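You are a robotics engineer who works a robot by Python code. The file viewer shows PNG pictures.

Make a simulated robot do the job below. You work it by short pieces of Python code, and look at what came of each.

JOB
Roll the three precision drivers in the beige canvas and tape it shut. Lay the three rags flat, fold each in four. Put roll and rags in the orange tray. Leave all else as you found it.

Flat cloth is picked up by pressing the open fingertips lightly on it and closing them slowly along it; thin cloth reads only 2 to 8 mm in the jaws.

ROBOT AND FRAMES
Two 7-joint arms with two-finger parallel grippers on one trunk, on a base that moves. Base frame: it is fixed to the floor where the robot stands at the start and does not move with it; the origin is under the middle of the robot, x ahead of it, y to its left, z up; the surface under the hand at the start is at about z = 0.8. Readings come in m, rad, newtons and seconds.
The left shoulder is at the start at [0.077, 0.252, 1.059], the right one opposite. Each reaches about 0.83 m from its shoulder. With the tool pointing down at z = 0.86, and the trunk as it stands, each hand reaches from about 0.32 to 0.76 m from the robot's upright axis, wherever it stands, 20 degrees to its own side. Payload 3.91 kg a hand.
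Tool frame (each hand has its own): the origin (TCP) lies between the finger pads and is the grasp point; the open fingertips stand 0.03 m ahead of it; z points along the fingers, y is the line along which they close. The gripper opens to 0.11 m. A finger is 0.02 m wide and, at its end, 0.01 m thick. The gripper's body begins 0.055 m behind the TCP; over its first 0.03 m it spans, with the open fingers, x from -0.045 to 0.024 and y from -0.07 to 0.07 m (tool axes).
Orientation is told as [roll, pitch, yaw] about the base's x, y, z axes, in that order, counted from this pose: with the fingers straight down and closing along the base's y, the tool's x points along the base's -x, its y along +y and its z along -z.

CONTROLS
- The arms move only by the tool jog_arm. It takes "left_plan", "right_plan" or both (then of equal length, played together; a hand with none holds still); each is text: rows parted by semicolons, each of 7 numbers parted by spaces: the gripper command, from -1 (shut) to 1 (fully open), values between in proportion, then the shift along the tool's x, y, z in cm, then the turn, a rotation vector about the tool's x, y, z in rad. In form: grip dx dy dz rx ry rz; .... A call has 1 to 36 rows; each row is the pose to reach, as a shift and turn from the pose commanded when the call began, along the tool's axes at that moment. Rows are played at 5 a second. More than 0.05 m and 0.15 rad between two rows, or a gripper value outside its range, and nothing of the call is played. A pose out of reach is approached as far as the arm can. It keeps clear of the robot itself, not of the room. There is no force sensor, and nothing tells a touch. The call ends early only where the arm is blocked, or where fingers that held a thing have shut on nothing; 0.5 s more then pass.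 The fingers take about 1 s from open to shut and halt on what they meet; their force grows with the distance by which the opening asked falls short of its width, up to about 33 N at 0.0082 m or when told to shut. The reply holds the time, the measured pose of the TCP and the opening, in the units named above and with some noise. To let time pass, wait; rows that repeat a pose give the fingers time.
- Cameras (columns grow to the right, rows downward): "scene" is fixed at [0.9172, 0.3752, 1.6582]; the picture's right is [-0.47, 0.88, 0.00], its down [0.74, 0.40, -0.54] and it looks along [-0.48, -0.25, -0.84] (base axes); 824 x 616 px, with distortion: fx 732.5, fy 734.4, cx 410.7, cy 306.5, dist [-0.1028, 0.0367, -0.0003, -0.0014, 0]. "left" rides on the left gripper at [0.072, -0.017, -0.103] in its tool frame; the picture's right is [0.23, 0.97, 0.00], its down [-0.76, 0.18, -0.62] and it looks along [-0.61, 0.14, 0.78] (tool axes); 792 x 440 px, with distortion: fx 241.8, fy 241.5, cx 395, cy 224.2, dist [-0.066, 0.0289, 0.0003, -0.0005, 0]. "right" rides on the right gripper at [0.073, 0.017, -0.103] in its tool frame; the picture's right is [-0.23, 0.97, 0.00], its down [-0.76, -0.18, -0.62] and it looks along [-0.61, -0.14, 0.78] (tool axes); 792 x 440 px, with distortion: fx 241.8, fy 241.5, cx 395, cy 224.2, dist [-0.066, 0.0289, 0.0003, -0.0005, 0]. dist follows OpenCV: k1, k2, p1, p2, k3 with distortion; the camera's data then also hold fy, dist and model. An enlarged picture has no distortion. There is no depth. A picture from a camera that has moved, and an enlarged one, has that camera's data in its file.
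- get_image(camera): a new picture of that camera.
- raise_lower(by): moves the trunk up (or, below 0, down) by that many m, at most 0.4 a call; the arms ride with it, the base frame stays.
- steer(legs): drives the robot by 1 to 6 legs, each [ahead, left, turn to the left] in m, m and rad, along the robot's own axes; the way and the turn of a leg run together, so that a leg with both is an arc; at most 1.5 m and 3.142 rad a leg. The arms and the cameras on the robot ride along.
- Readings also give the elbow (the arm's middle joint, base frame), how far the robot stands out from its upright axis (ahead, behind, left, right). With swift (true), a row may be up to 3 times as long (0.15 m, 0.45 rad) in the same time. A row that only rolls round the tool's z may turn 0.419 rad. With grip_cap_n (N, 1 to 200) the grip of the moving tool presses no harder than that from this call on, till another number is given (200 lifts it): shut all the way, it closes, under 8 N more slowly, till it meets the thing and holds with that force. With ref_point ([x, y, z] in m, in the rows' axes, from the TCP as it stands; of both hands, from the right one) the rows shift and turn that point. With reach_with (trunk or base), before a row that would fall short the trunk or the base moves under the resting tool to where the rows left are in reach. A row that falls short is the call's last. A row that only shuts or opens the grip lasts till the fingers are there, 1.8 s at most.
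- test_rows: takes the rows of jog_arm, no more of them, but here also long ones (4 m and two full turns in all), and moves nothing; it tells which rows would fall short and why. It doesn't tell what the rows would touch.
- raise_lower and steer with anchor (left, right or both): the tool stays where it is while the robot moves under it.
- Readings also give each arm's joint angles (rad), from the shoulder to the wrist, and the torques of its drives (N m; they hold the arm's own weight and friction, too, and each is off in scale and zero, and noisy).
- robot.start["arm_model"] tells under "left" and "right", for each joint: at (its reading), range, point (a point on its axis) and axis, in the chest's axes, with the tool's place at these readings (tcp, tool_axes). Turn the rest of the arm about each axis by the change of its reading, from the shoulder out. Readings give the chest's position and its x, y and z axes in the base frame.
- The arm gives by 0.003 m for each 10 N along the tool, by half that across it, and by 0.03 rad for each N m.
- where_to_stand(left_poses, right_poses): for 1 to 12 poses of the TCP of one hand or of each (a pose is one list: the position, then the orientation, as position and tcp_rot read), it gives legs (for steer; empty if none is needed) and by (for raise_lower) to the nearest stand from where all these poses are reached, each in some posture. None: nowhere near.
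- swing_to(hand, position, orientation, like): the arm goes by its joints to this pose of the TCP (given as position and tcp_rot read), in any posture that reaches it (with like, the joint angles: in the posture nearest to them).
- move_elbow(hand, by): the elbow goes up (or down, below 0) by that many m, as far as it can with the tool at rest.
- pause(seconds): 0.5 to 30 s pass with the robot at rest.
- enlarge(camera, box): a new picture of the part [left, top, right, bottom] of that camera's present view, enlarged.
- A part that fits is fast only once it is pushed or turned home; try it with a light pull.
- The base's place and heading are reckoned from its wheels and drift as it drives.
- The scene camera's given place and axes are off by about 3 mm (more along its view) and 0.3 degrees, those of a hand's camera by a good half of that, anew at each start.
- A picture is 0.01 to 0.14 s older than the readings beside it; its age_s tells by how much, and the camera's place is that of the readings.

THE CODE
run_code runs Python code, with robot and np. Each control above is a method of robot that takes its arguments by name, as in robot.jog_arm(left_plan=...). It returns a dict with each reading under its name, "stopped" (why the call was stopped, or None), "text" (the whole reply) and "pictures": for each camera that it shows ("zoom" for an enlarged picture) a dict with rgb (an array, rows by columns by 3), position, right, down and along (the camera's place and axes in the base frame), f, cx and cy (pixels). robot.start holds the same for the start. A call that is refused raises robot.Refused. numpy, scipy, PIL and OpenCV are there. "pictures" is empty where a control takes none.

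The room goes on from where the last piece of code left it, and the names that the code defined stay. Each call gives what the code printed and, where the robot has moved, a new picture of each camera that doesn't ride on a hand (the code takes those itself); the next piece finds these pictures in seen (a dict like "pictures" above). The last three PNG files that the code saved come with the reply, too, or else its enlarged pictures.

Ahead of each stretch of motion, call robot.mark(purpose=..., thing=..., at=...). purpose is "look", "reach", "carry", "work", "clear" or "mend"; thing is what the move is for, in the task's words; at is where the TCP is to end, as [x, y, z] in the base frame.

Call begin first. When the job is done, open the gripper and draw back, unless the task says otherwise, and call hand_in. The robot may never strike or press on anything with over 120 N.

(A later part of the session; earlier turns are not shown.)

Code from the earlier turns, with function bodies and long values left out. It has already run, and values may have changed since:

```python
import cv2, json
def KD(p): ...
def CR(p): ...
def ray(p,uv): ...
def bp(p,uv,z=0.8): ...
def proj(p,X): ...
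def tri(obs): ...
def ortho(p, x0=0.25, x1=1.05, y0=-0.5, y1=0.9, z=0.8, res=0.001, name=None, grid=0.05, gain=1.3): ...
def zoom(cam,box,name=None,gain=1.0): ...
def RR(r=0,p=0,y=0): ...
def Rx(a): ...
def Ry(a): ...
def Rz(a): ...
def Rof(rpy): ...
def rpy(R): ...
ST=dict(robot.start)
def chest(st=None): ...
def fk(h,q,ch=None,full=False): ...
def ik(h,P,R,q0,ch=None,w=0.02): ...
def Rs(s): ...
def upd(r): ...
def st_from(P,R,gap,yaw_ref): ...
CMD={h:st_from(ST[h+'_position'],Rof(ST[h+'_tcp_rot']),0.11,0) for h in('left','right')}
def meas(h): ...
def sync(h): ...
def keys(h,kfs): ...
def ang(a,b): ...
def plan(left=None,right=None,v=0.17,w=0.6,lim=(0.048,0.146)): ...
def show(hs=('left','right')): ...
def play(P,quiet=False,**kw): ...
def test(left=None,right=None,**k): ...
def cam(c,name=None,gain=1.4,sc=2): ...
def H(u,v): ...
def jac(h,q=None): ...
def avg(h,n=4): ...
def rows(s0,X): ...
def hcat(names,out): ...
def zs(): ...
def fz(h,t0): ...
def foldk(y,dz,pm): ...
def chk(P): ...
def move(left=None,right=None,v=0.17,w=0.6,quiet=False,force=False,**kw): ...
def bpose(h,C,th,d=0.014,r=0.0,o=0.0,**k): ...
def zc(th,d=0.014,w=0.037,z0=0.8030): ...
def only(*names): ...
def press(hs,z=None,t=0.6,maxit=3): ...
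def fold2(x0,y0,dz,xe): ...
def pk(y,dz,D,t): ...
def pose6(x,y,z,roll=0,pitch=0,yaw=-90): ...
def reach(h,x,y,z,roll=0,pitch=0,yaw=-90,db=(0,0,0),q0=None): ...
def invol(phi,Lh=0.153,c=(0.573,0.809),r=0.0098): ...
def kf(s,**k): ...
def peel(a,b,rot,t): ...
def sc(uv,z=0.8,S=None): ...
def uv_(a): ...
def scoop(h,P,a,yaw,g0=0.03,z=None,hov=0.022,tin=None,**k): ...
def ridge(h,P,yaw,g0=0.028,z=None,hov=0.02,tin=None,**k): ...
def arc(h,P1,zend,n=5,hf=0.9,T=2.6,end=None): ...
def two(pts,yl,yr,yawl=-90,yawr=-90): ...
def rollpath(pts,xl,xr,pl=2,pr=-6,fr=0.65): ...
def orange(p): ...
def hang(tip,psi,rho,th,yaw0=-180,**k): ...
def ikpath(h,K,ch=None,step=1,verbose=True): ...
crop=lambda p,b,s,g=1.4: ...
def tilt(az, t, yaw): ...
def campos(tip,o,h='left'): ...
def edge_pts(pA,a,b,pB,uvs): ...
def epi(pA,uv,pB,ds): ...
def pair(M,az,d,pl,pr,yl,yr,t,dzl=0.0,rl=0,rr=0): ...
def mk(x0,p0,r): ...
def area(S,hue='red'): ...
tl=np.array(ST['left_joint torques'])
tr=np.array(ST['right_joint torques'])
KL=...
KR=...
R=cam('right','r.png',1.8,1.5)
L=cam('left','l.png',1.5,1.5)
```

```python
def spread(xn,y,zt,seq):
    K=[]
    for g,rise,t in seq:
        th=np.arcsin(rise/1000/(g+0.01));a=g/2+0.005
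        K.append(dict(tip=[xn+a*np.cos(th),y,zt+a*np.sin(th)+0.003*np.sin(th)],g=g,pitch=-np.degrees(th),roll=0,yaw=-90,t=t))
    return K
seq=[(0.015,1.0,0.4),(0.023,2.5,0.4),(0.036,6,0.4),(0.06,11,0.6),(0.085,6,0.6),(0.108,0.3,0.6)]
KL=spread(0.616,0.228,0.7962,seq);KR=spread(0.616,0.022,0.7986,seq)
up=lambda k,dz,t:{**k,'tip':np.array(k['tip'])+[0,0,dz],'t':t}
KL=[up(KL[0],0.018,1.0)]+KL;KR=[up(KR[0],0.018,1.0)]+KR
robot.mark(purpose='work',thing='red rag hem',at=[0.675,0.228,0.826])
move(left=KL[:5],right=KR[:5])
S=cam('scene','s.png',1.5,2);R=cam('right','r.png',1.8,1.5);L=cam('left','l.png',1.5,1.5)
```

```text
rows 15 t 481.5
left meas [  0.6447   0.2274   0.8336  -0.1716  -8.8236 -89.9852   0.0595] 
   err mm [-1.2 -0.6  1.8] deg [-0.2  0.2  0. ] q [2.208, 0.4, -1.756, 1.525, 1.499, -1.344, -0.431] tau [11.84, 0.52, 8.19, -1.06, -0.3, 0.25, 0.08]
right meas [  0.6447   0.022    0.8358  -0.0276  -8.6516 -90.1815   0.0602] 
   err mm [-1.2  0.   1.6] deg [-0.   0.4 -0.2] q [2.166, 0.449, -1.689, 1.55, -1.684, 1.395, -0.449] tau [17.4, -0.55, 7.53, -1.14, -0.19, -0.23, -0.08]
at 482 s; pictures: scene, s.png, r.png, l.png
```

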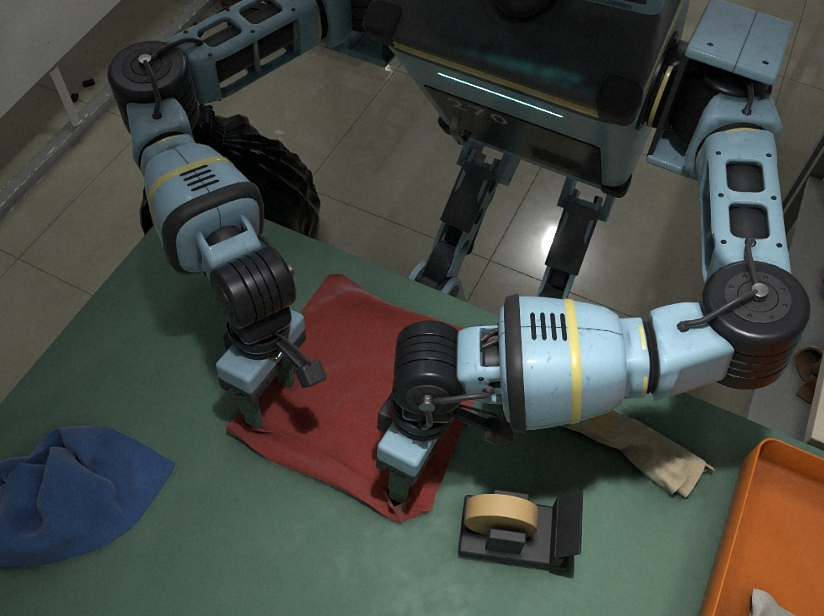

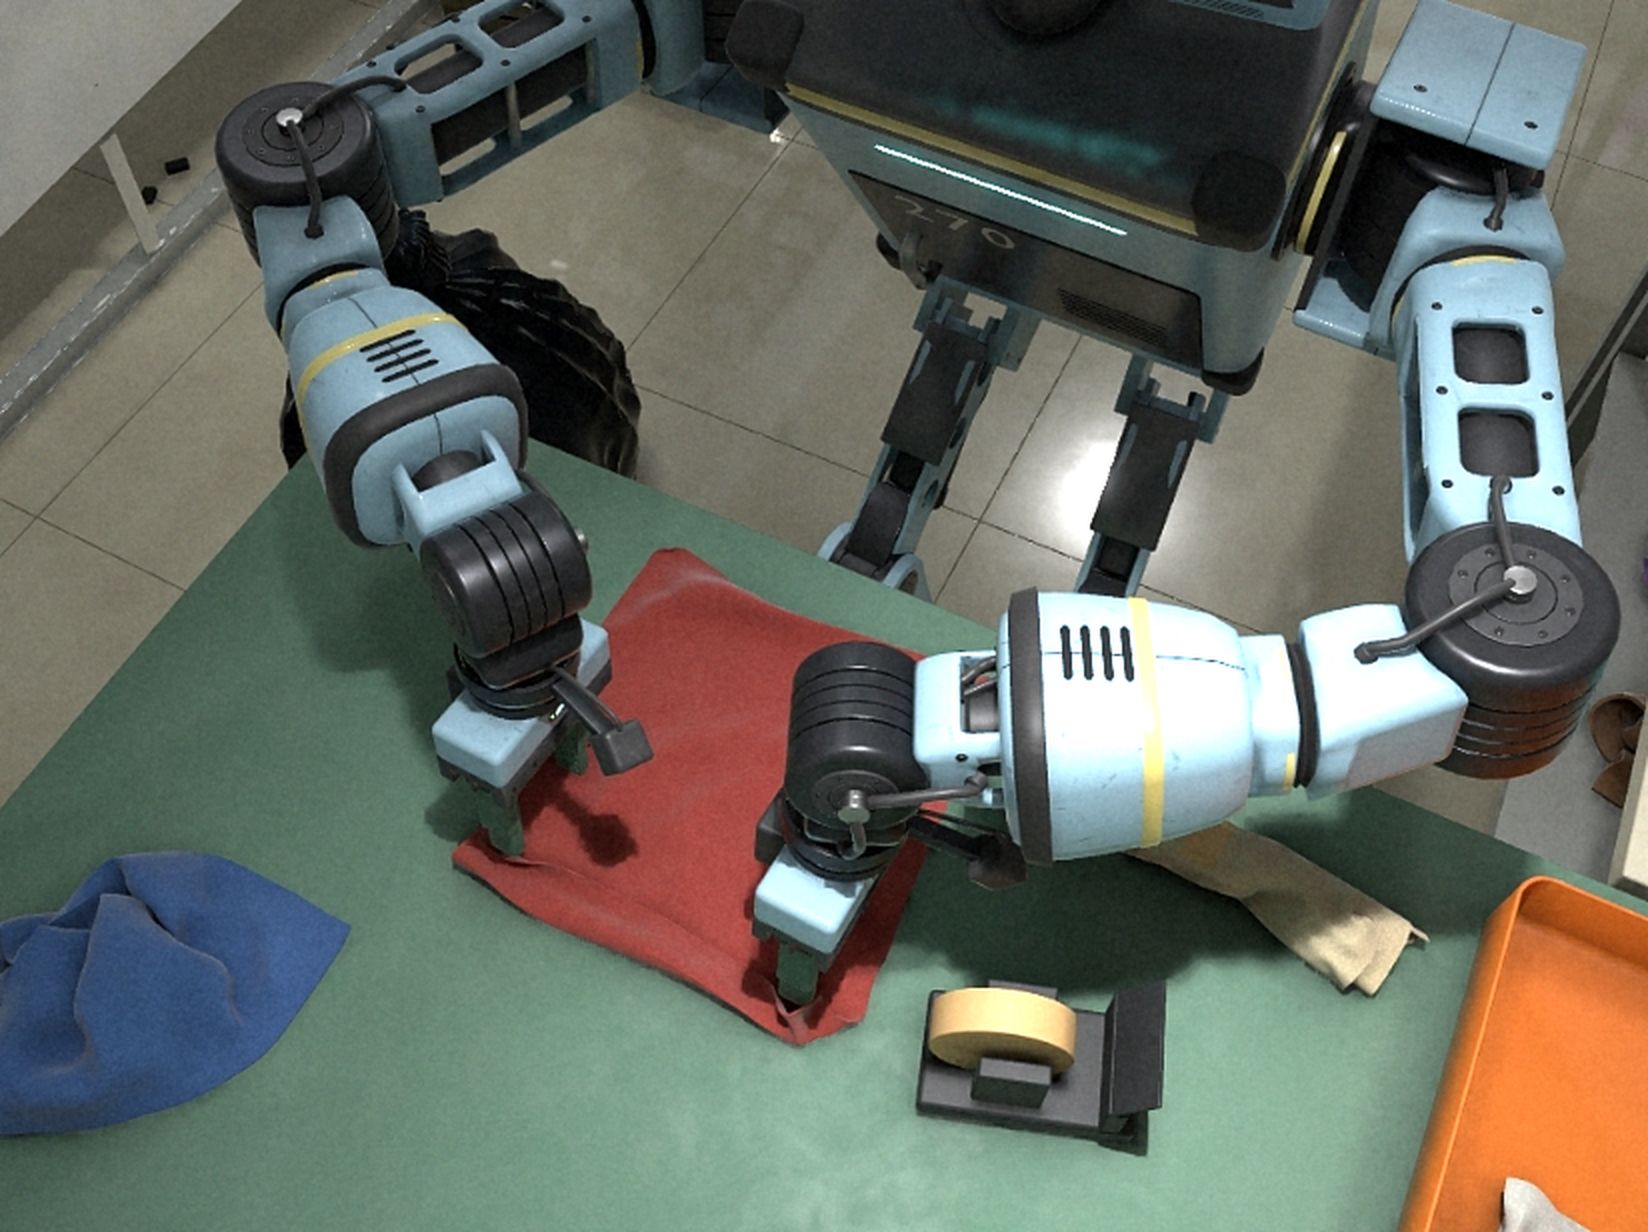

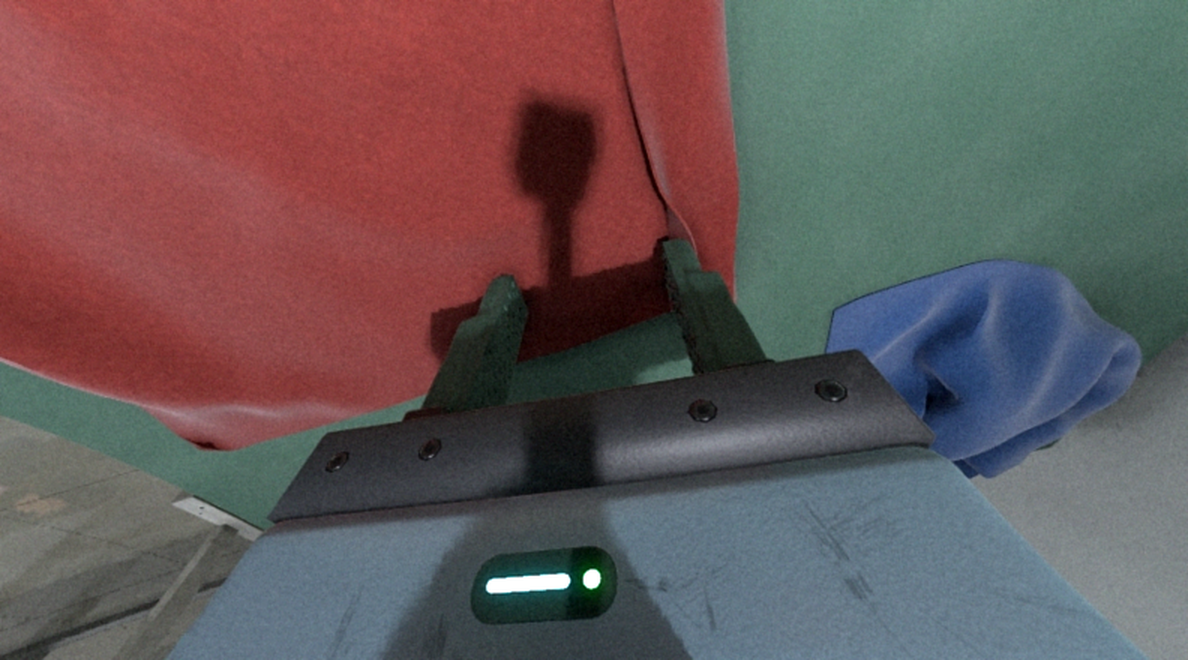

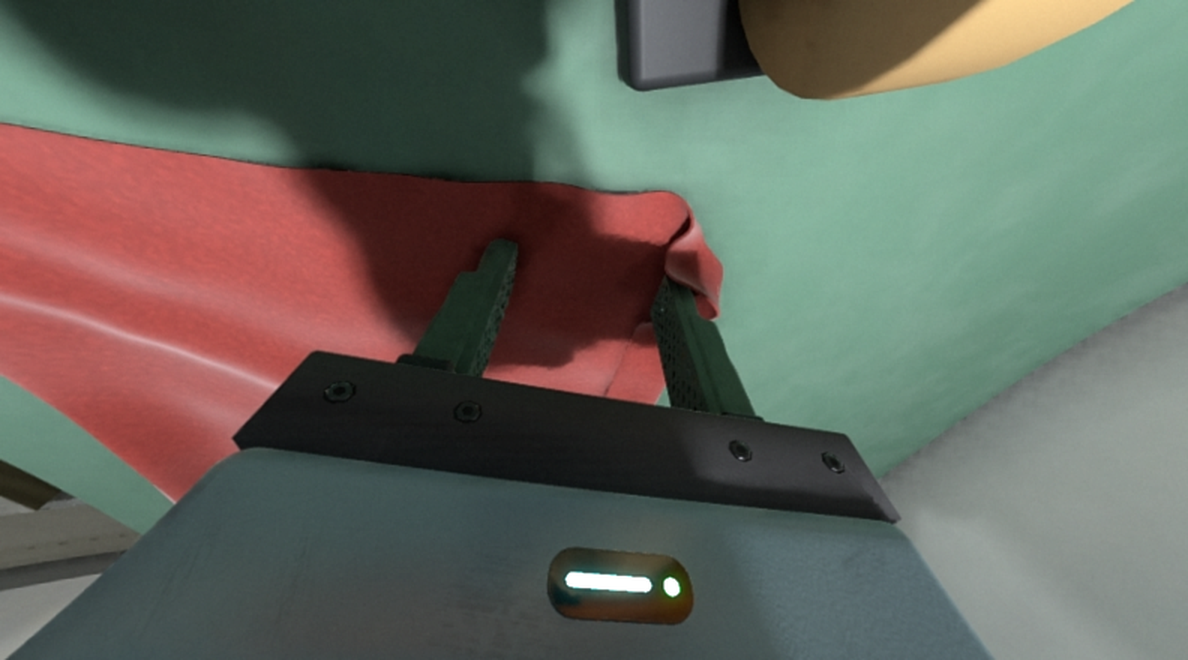

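```python
seq=[(0.085,5,0.6),(0.108,0.8,0.6)]
KL=spread(0.616,0.228,0.7962,seq);KR=spread(0.616,0.022,0.7986,seq)
move(left=KL,right=KR)
S=cam('scene','s.png',1.5,2);R=cam('right','r.png',1.8,1.5);L=cam('left','l.png',1.5,1.5)
```

```text
rows 6 t 483.1
left meas [  0.6744   0.2279   0.8278  -0.1146  -0.0004 -89.7825   0.1078] 
   err mm [-0.4 -0.1  1.2] deg [-0.1  0.4  0.2] q [2.162, 0.29, -1.717, 1.211, 1.639, -1.445, -0.653] tau [13.34, -0.12, 8.0, -0.93, -0.13, 0.31, 0.08]
right meas [  0.674    0.0214   0.8305   0.2857  -0.2301 -90.1847   0.1085] 
   err mm [-0.8 -0.6  1.5] deg [ 0.3  0.2 -0.2] q [2.136, 0.342, -1.66, 1.25, -1.548, 1.477, -0.658] tau [18.72, -0.51, 6.91, -1.31, -0.15, -0.17, -0.13]
at 483 s; pictures: scene, s.png, r.png, l.png
```

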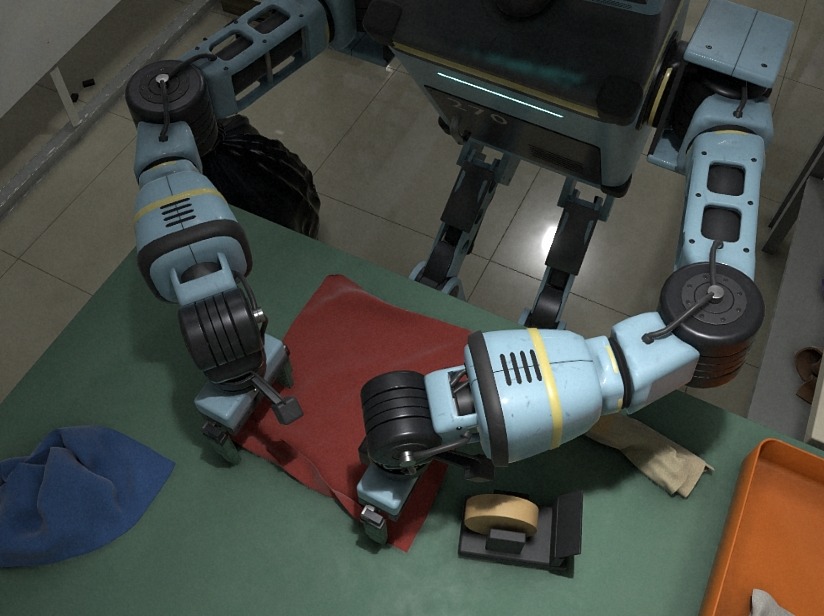

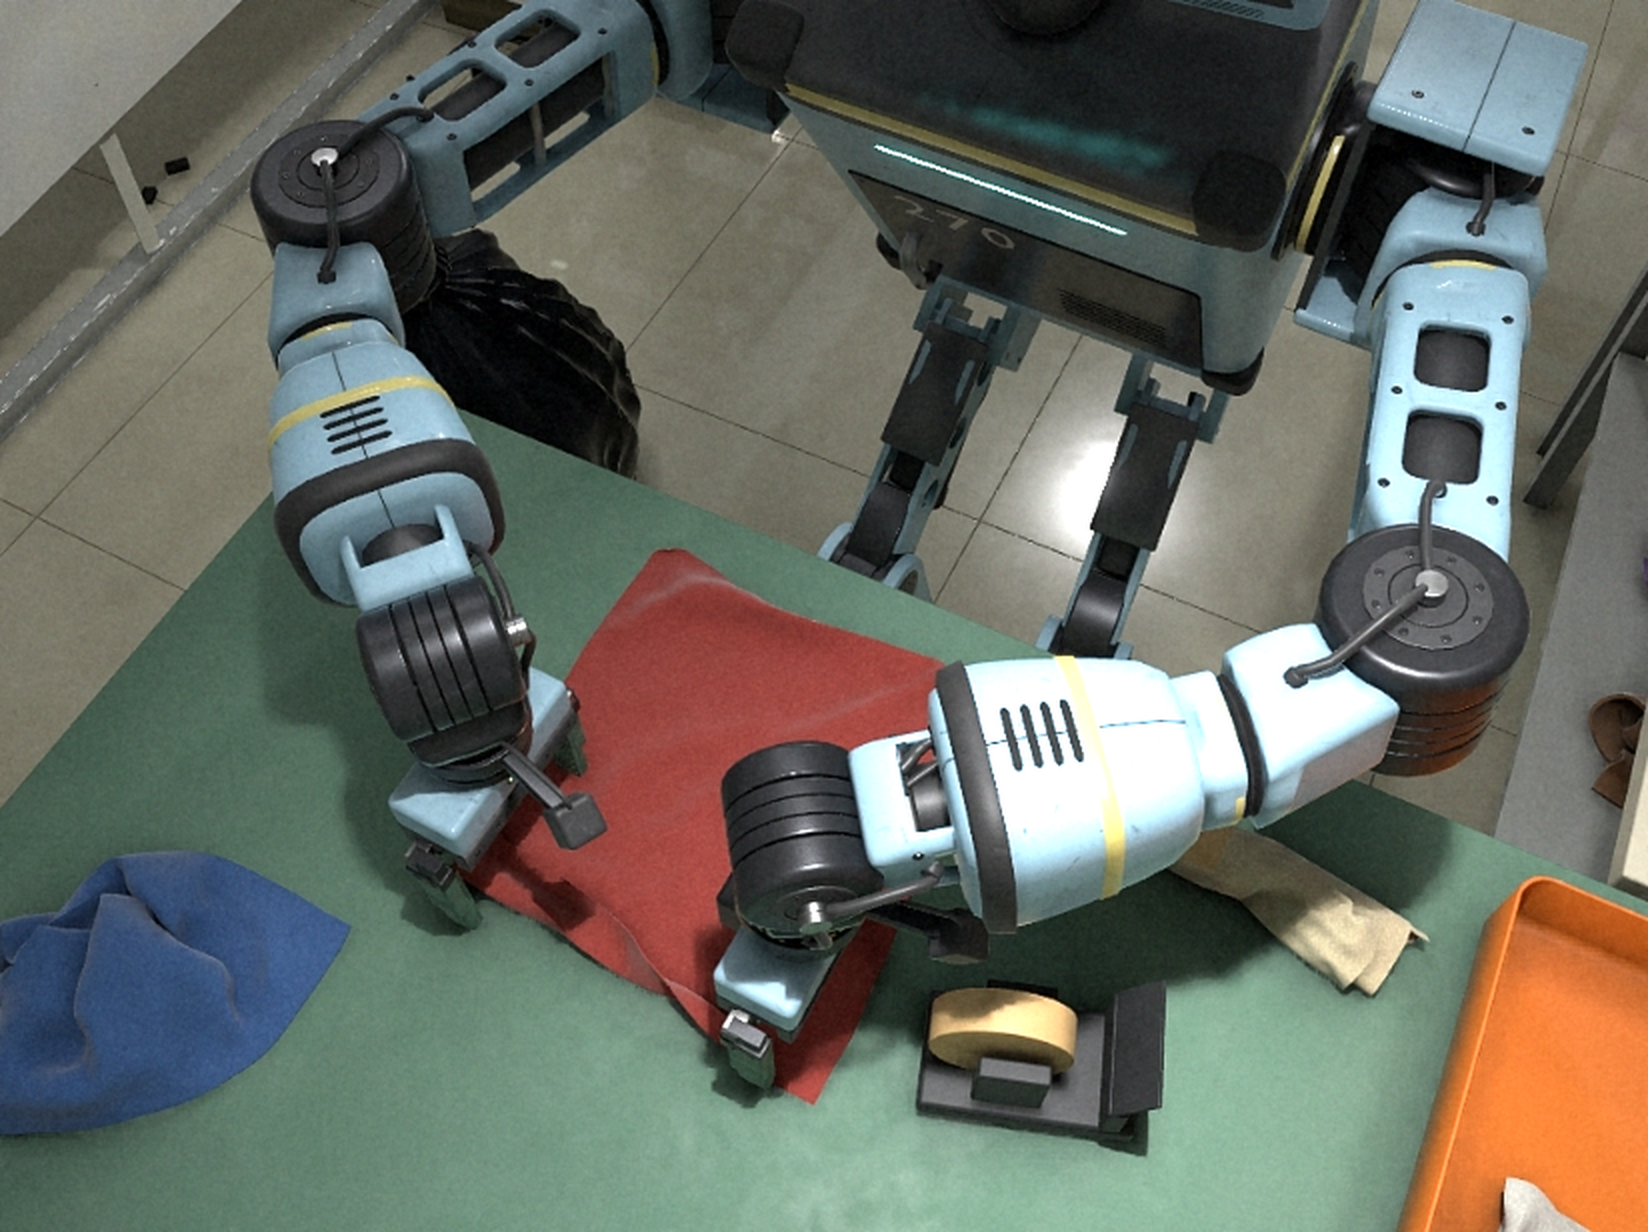

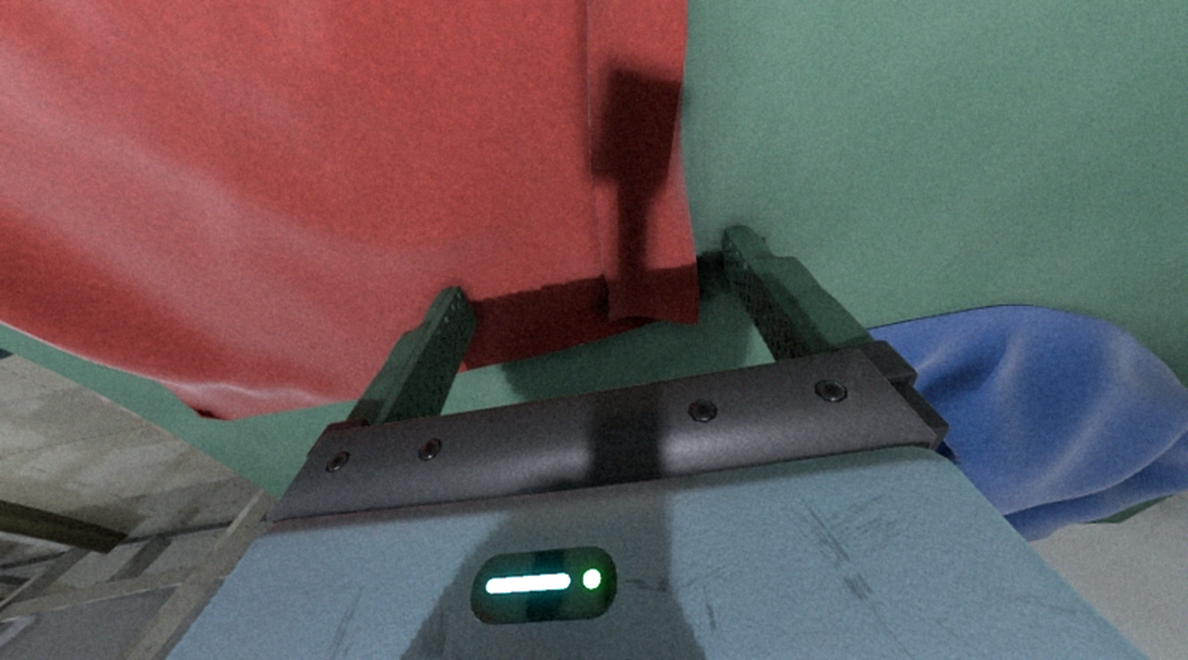

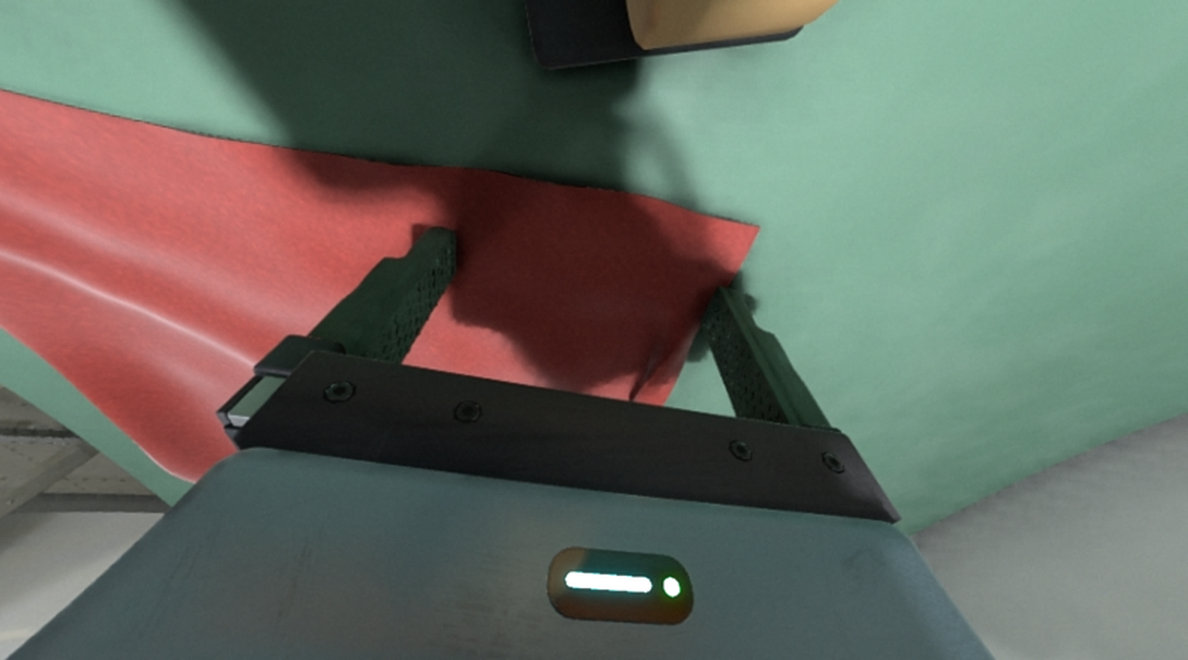

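```python
ortho(R,0.60,0.76,-0.04,0.14,z=0.802,res=0.0002,name='a.png',grid=0.02,gain=2.4);
Z=zoom('scene',(230,420,400,550),'z.png',2.2)
```

```text
at 483 s; pictures: a.png, z.png
```

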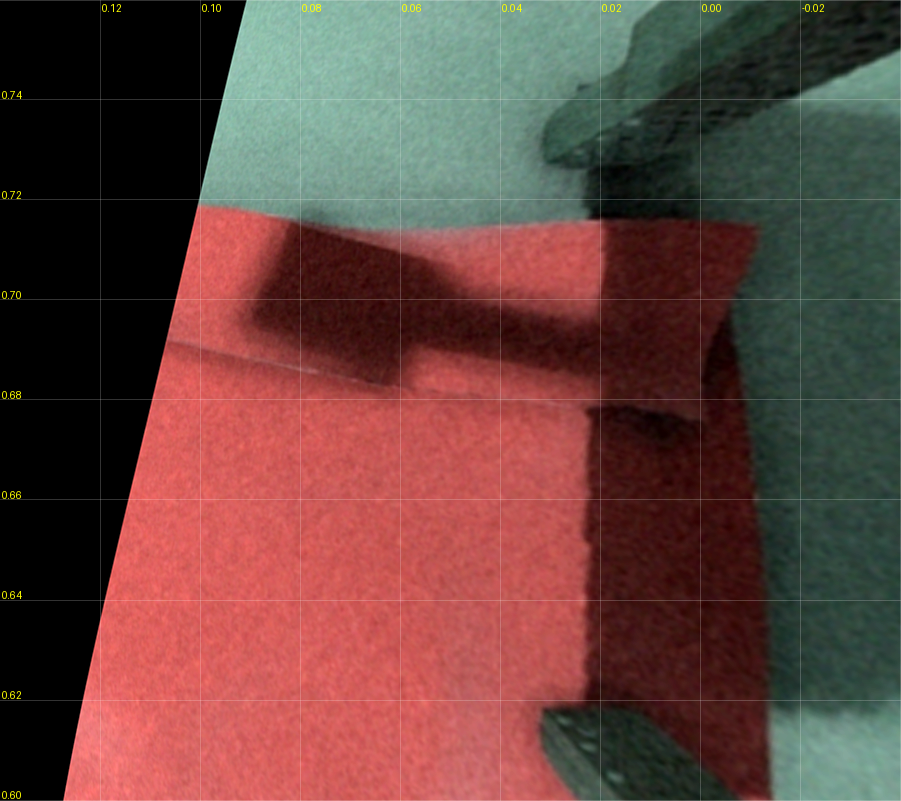

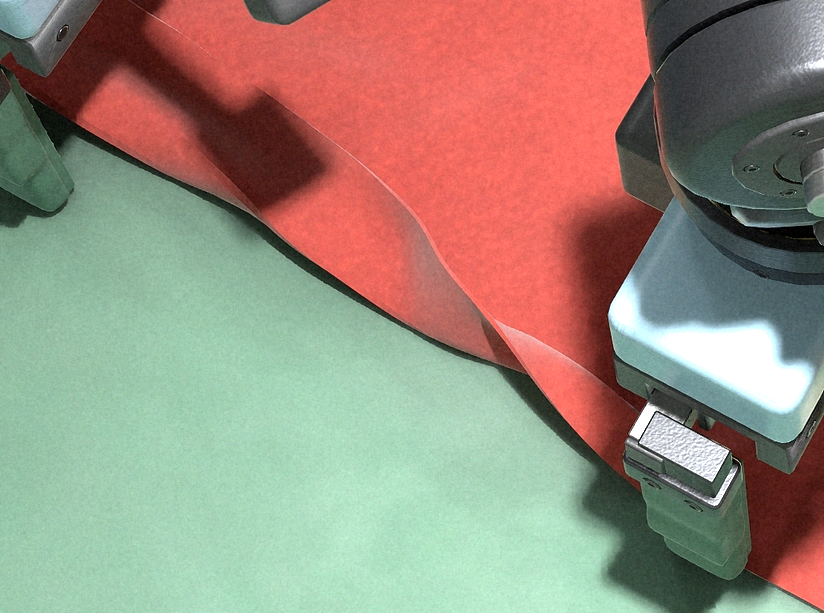

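```python
def spread2(N,az,yaw,zt,seq):
    K=[];u=uv_(az)[:2]
    for g,rise,t in seq:
        th=np.arcsin(rise/1000/(g+0.01));a=g/2+0.005
        K.append(dict(tip=[*(np.array(N)+u*a*np.cos(th)),zt+a*np.sin(th)+0.003*np.sin(th)],g=g,t=t,**tilt(az,np.degrees(th),yaw)))
    return K
seq=[(0.015,1.2,0.4),(0.035,1.6,0.4),(0.07,1.8,0.6),(0.109,0.8,0.8)]
KR=spread2((0.658,0.1185),-48,-138,0.7986,seq)
KR=[dict(dz=0.028,t=0.4),up(KR[0],0.025,1.2)]+KR
KL=[dict(dz=0.03,t=0.4),dict(p=[0.56,0.27,0.90],g=0.045,pitch=0,t=1.2)]+[dict(t=k['t']) for k in KR[2:]]
test(left=KL,right=KR)
robot.mark(purpose='work',thing='red rag hem',at=[0.698,0.074,0.829])
move(left=KL,right=KR)
S=cam('scene','s.png',1.5,2);R=cam('right','r.png',1.8,1.5)
```

```text
22 rows: every row is in reach
rows 22 t 488.0
left meas [  0.5602   0.2697   0.9001  -0.1142  -0.115  -89.7823   0.0446] 
   err mm [ 0.2 -0.3  0.1] deg [-0.1 -0.1  0.2] q [2.32, 0.597, -1.686, 1.824, 1.709, -1.518, -0.353] tau [12.02, -0.42, 9.92, -1.4, 0.06, 0.03, 0.04]
right meas [   0.6971    0.0746    0.8305   -0.0206   -0.4046 -137.9116    0.1092] 
   err mm [-0.6  0.2  1.5] deg [ 0.3 -0.1  0.1] q [2.131, 0.141, -1.67, 0.993, -1.531, 1.477, 0.119] tau [19.47, 0.4, 5.93, -1.54, -0.13, 0.06, -0.14]
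at 488 s; pictures: scene, s.png, r.png
```

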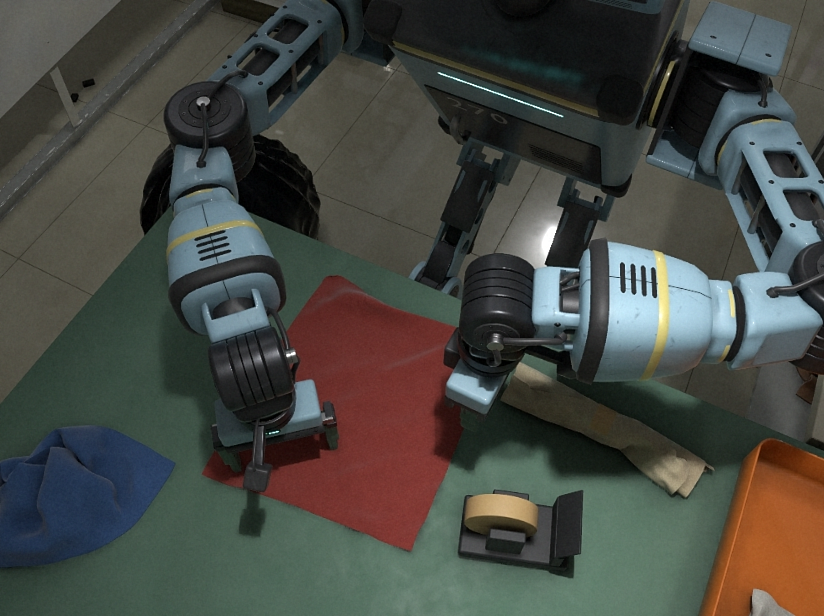

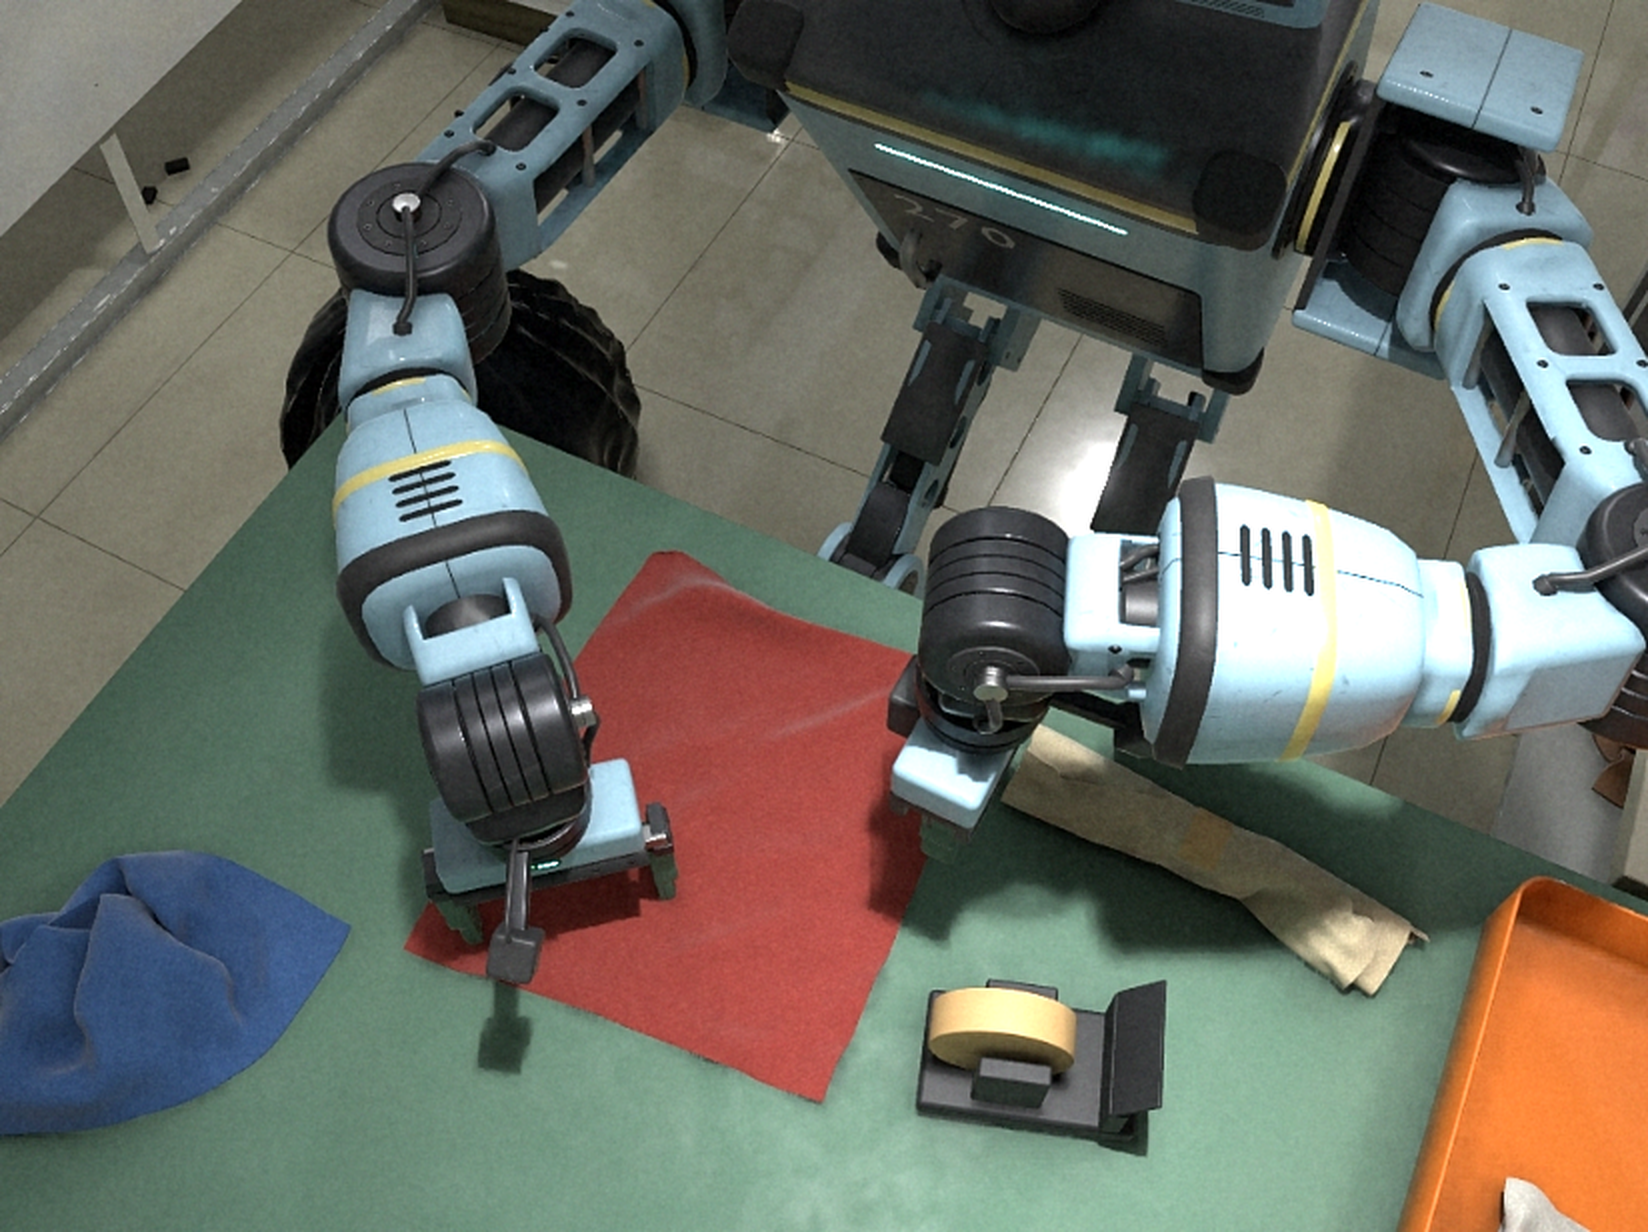

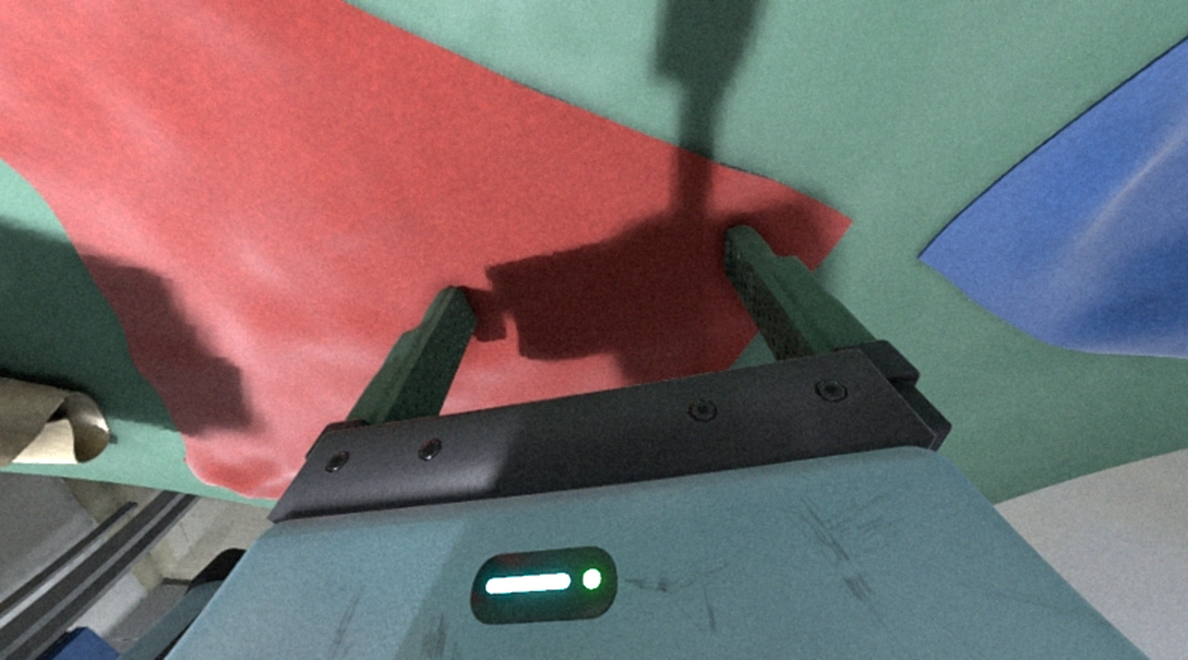

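```python
robot.mark(purpose='clear',thing='red rag',at=[0.59,-0.03,0.90])
move(right=[dict(dz=0.03,t=0.4),dict(p=[0.585,-0.02,0.905],yaw=-92,roll=0,pitch=0,g=0.045,t=1.4)])
S=cam('scene');R=cam('right','r.png',1.8,1.5);L=cam('left','l.png',1.5,1.5)
ortho(S,0.38,0.8,-0.08,0.32,z=0.801,res=0.0004,name='a.png',gain=2.2);print(area(S))
```

```text
rows 10 t 490.7
right meas [  0.5852  -0.0207   0.905    0.       0.     -92.1889   0.0451] 
   err mm [ 0.2 -0.7  0. ] deg [-0.  -0.  -0.2] q [2.272, 0.611, -1.609, 1.738, -1.463, 1.588, -0.405] tau [17.04, -1.11, 8.29, -1.9, 0.23, 0.12, -0.05]
0.079066
at 491 s; pictures: scene, r.png, l.png, a.png
```

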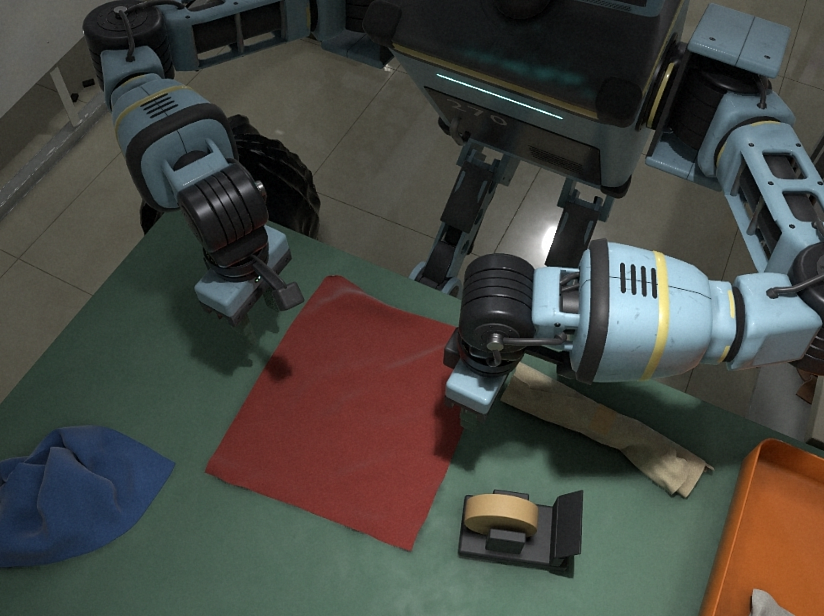

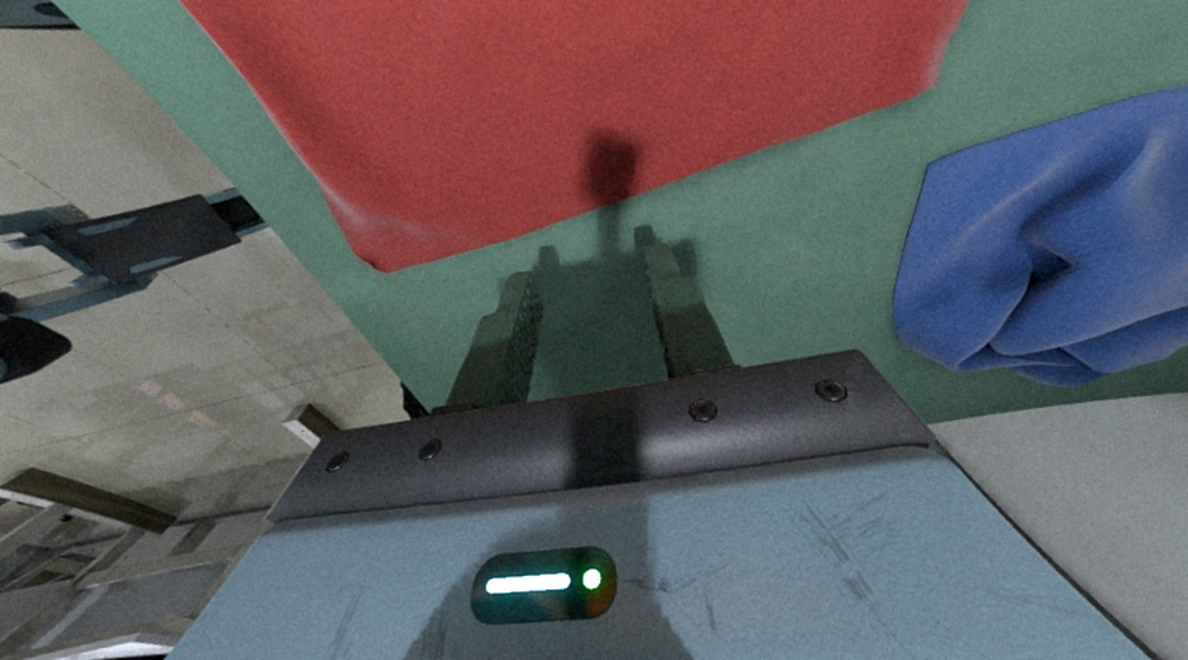

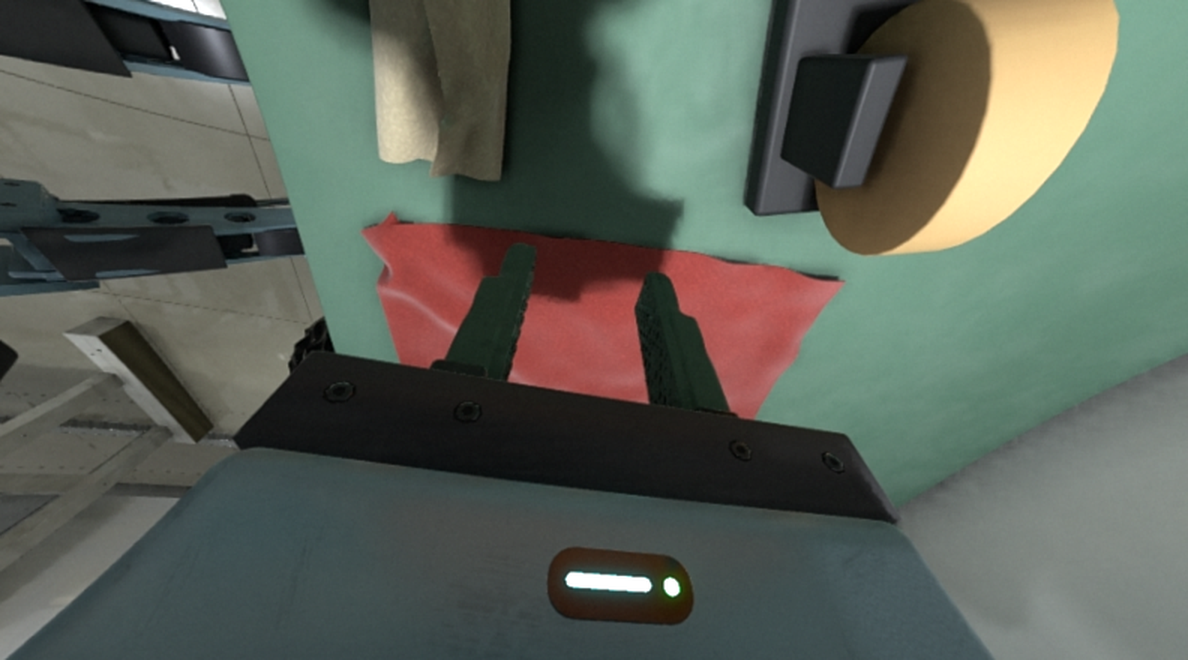

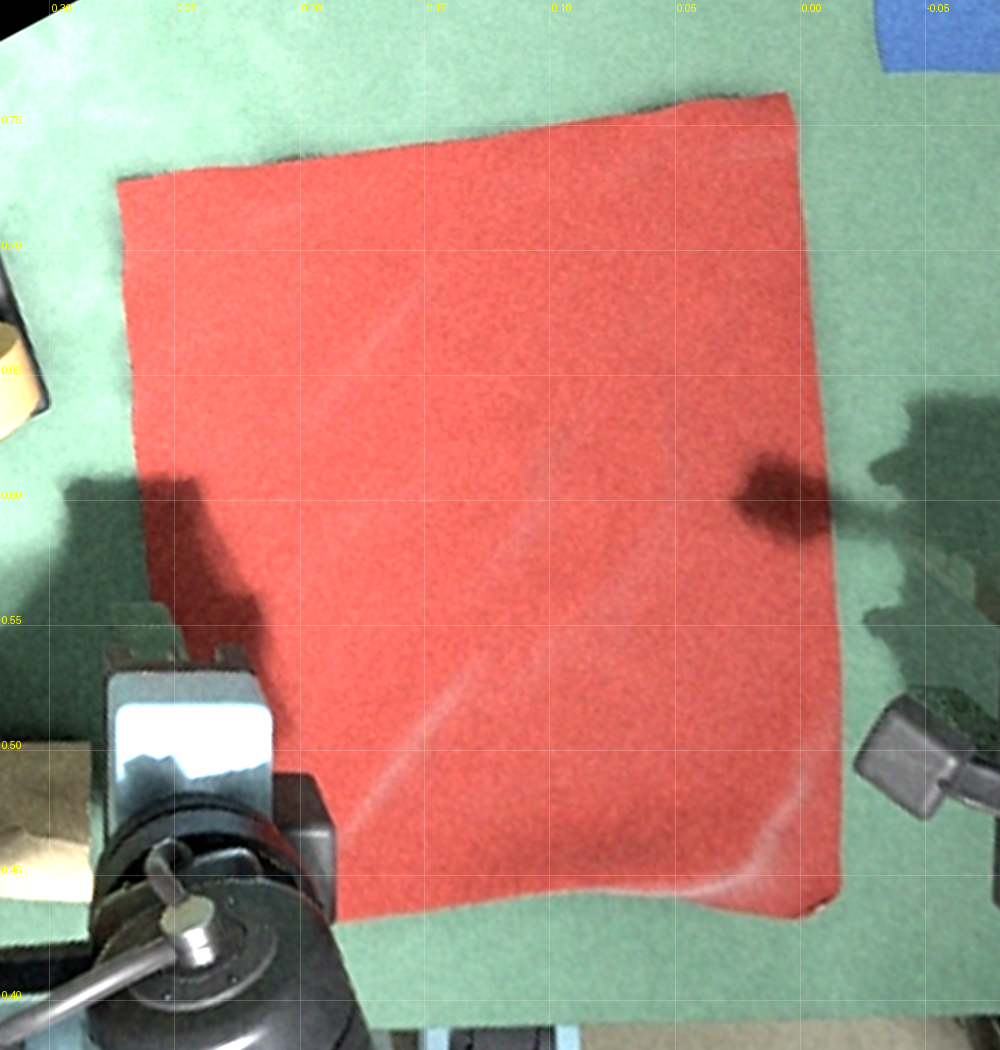

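```python
Z=zoom('scene',(295,260,455,350),'z.png',2.2);Z4=zoom('right',(110,0,330,200),'z2.png',2.2);Z6=zoom('left',(220,120,340,250),'z3.png',1.6)
```

```text
at 491 s; pictures: z.png, z2.png, z3.png
```

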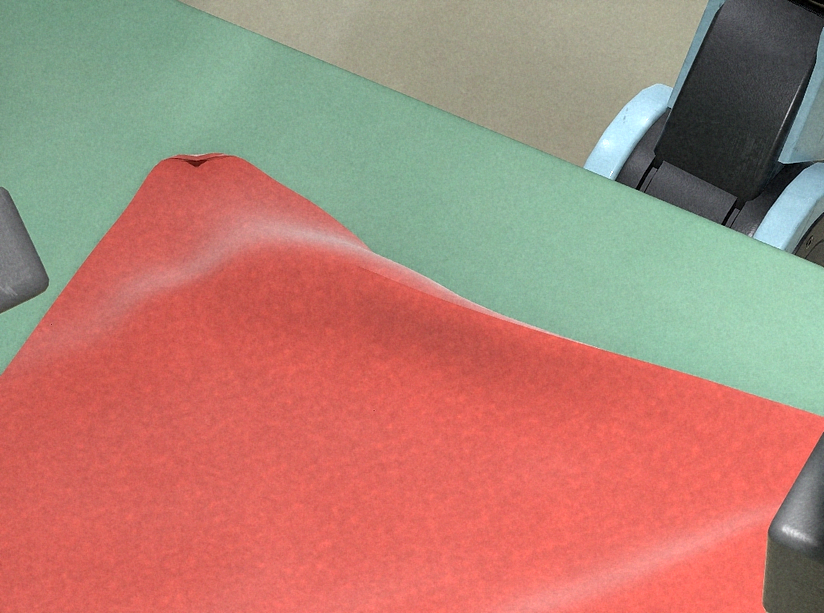

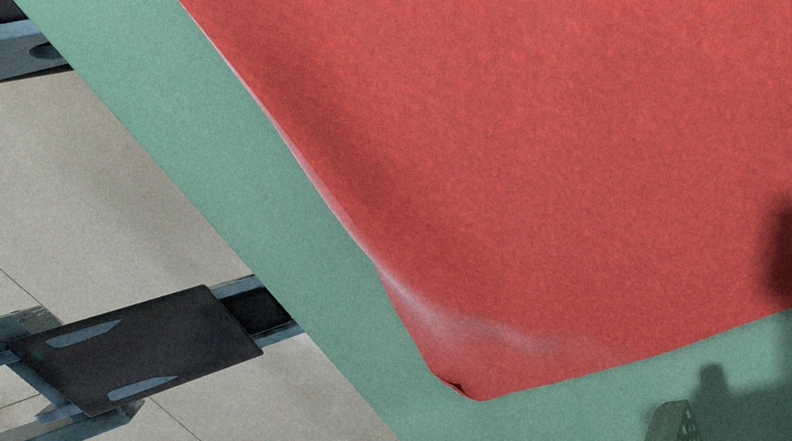

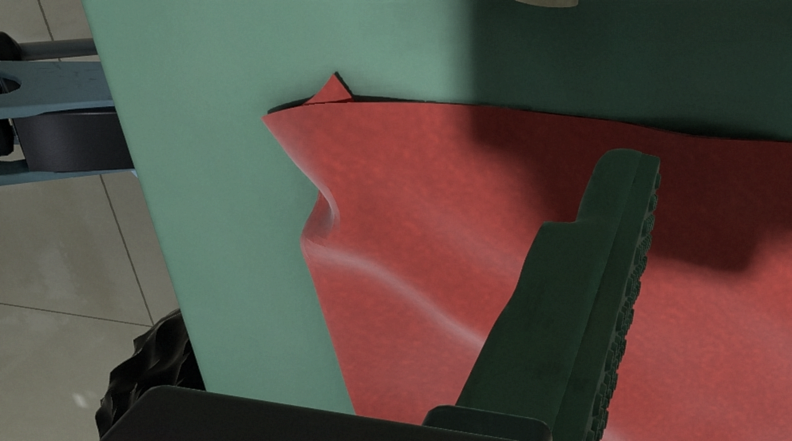

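```python
def redmask(im):
    im=im.astype(int);return (im[...,0]>im[...,1]*1.3)&(im[...,0]>im[...,2]*1.25)
def yext(p,x,y0,y1,z,mask=redmask):
    ys=np.arange(y0,y1,0.0005);uv=proj(p,np.c_[np.full(len(ys),x),ys,np.full(len(ys),z)])
    im=cv2.remap(p['rgb'],uv[:,0].astype(np.float32)[None],uv[:,1].astype(np.float32)[None],cv2.INTER_LINEAR)
    m=mask(im)[0];return (round(ys[m].min(),4),round(ys[m].max(),4)) if m.any() else None
for x in (0.5,0.55,0.575,0.6,0.625,0.7): print(x,yext(R,x,-0.06,0.08,0.801),yext(L,x,0.18,0.29,0.799))
print(bp(R,(932/1.5,92/1.5),0.801),bp(R,(378/1.5,270/1.5),0.801),bp(L,(843/1.5,282/1.5),0.799),bp(L,(363/1.5,230/1.5),0.799))
```

```text
0.5 (np.float64(-0.022), np.float64(0.0795)) (np.float64(0.207), np.float64(0.248))
0.55 (np.float64(-0.0205), np.float64(0.0795)) (np.float64(0.18), np.float64(0.253))
0.575 (np.float64(-0.019), np.float64(0.0795)) (np.float64(0.18), np.float64(0.2565))
0.6 (np.float64(-0.017), np.float64(0.073)) (np.float64(0.18), np.float64(0.2585))
0.625 (np.float64(-0.015), np.float64(0.066)) (np.float64(0.2325), np.float64(0.262))
0.7 (np.float64(-0.0085), np.float64(0.0455)) (np.float64(0.18), np.float64(0.265))
[ 0.7607 -0.005   0.801 ] [ 0.4409 -0.0184  0.801 ] [0.7328 0.2663 0.799 ] [0.4295 0.2306 0.799 ]
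at 491 s; pictures: none, as the robot has not moved
```

```python
robot.mark(purpose='reach',thing='red rag middle line',at=[0.571,0.238,0.826])
KL=[dict(p=[0.571,0.238,0.848],yaw=-85,g=0.042,t=0.8),dict(z=0.826,t=0.4),dict(t=0.2),dict(g=0.013,t=1.4),dict(g=0,t=0.2),dict(t=0.2),dict(dz=0.03,t=0.4)]
KR=[dict(p=[0.599,0.001,0.850],yaw=-85,g=0.042,t=0.8),dict(z=0.8284,t=0.4),dict(t=0.2),dict(g=0.013,t=1.4),dict(g=0,t=0.2),dict(t=0.2),dict(dz=0.03,t=0.4)]
move(left=KL,right=KR)
if min(ST['left_finger_gap'],ST['right_finger_gap'])>0.001:
    robot.mark(purpose='work',thing='red rag first fold',at=[0.69,0.228,1.0])
    K=[pair((0.615,0.115,0.90),94,0.237,-4,-4,-87,-87,0.6,-0.002),pair((0.69,0.11,0.975),90,0.237,-10,-10,-90,-90,0.8,-0.002)]
    move(left=[k[0] for k in K],right=[k[1] for k in K])
S=cam('scene','s.png',1.5,2);R=cam('right','r.png',1.8,1.5);L=cam('left','l.png',1.5,1.5)
```

```text
rows 18 t 505.7
left meas [  0.5709   0.2384   0.8556  -0.1816   0.0985 -84.7981   0.0024] 
   err mm [-0.1  0.4 -0.4] deg [-0.2  0.1  0.2] q [2.244, 0.497, -1.719, 1.747, 1.644, -1.456, -0.243] tau [12.69, -0.21, 10.09, -1.19, 0.1, -0.03, 0.01]
right meas [  0.5991   0.0011   0.8586   0.1452   0.3009 -84.7969   0.0024] 
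   err mm [0.1 0.1 0.2] deg [0.1 0.3 0.2] q [2.185, 0.536, -1.637, 1.658, -1.532, 1.522, -0.539] tau [18.12, -0.52, 8.3, -1.11, 0.14, 0.06, -0.08]
rows 7 t 507.5
left meas [  0.6851   0.2282   1.0027  -0.0119  -9.9695 -90.0679   0.0024] 
   err mm [ 0.3 -0.3  0.2] deg [-0.   0.  -0.1] q [2.433, 0.309, -1.616, 1.246, 1.677, -1.595, -0.637] tau [14.25, 0.96, 9.04, -1.6, -0.13, 0.27, 0.08]
right meas [  0.6842  -0.0086   1.0046  -0.0952  -9.9124 -89.8789   0.0024] 
   err mm [-0.6 -0.1  0.1] deg [-0.1  0.1  0.1] q [2.398, 0.424, -1.548, 1.314, -1.515, 1.646, -0.677] tau [19.92, 0.23, 7.7, -2.07, -0.14, -0.15, -0.13]
at 510 s; pictures: scene, s.png, r.png, l.png
```

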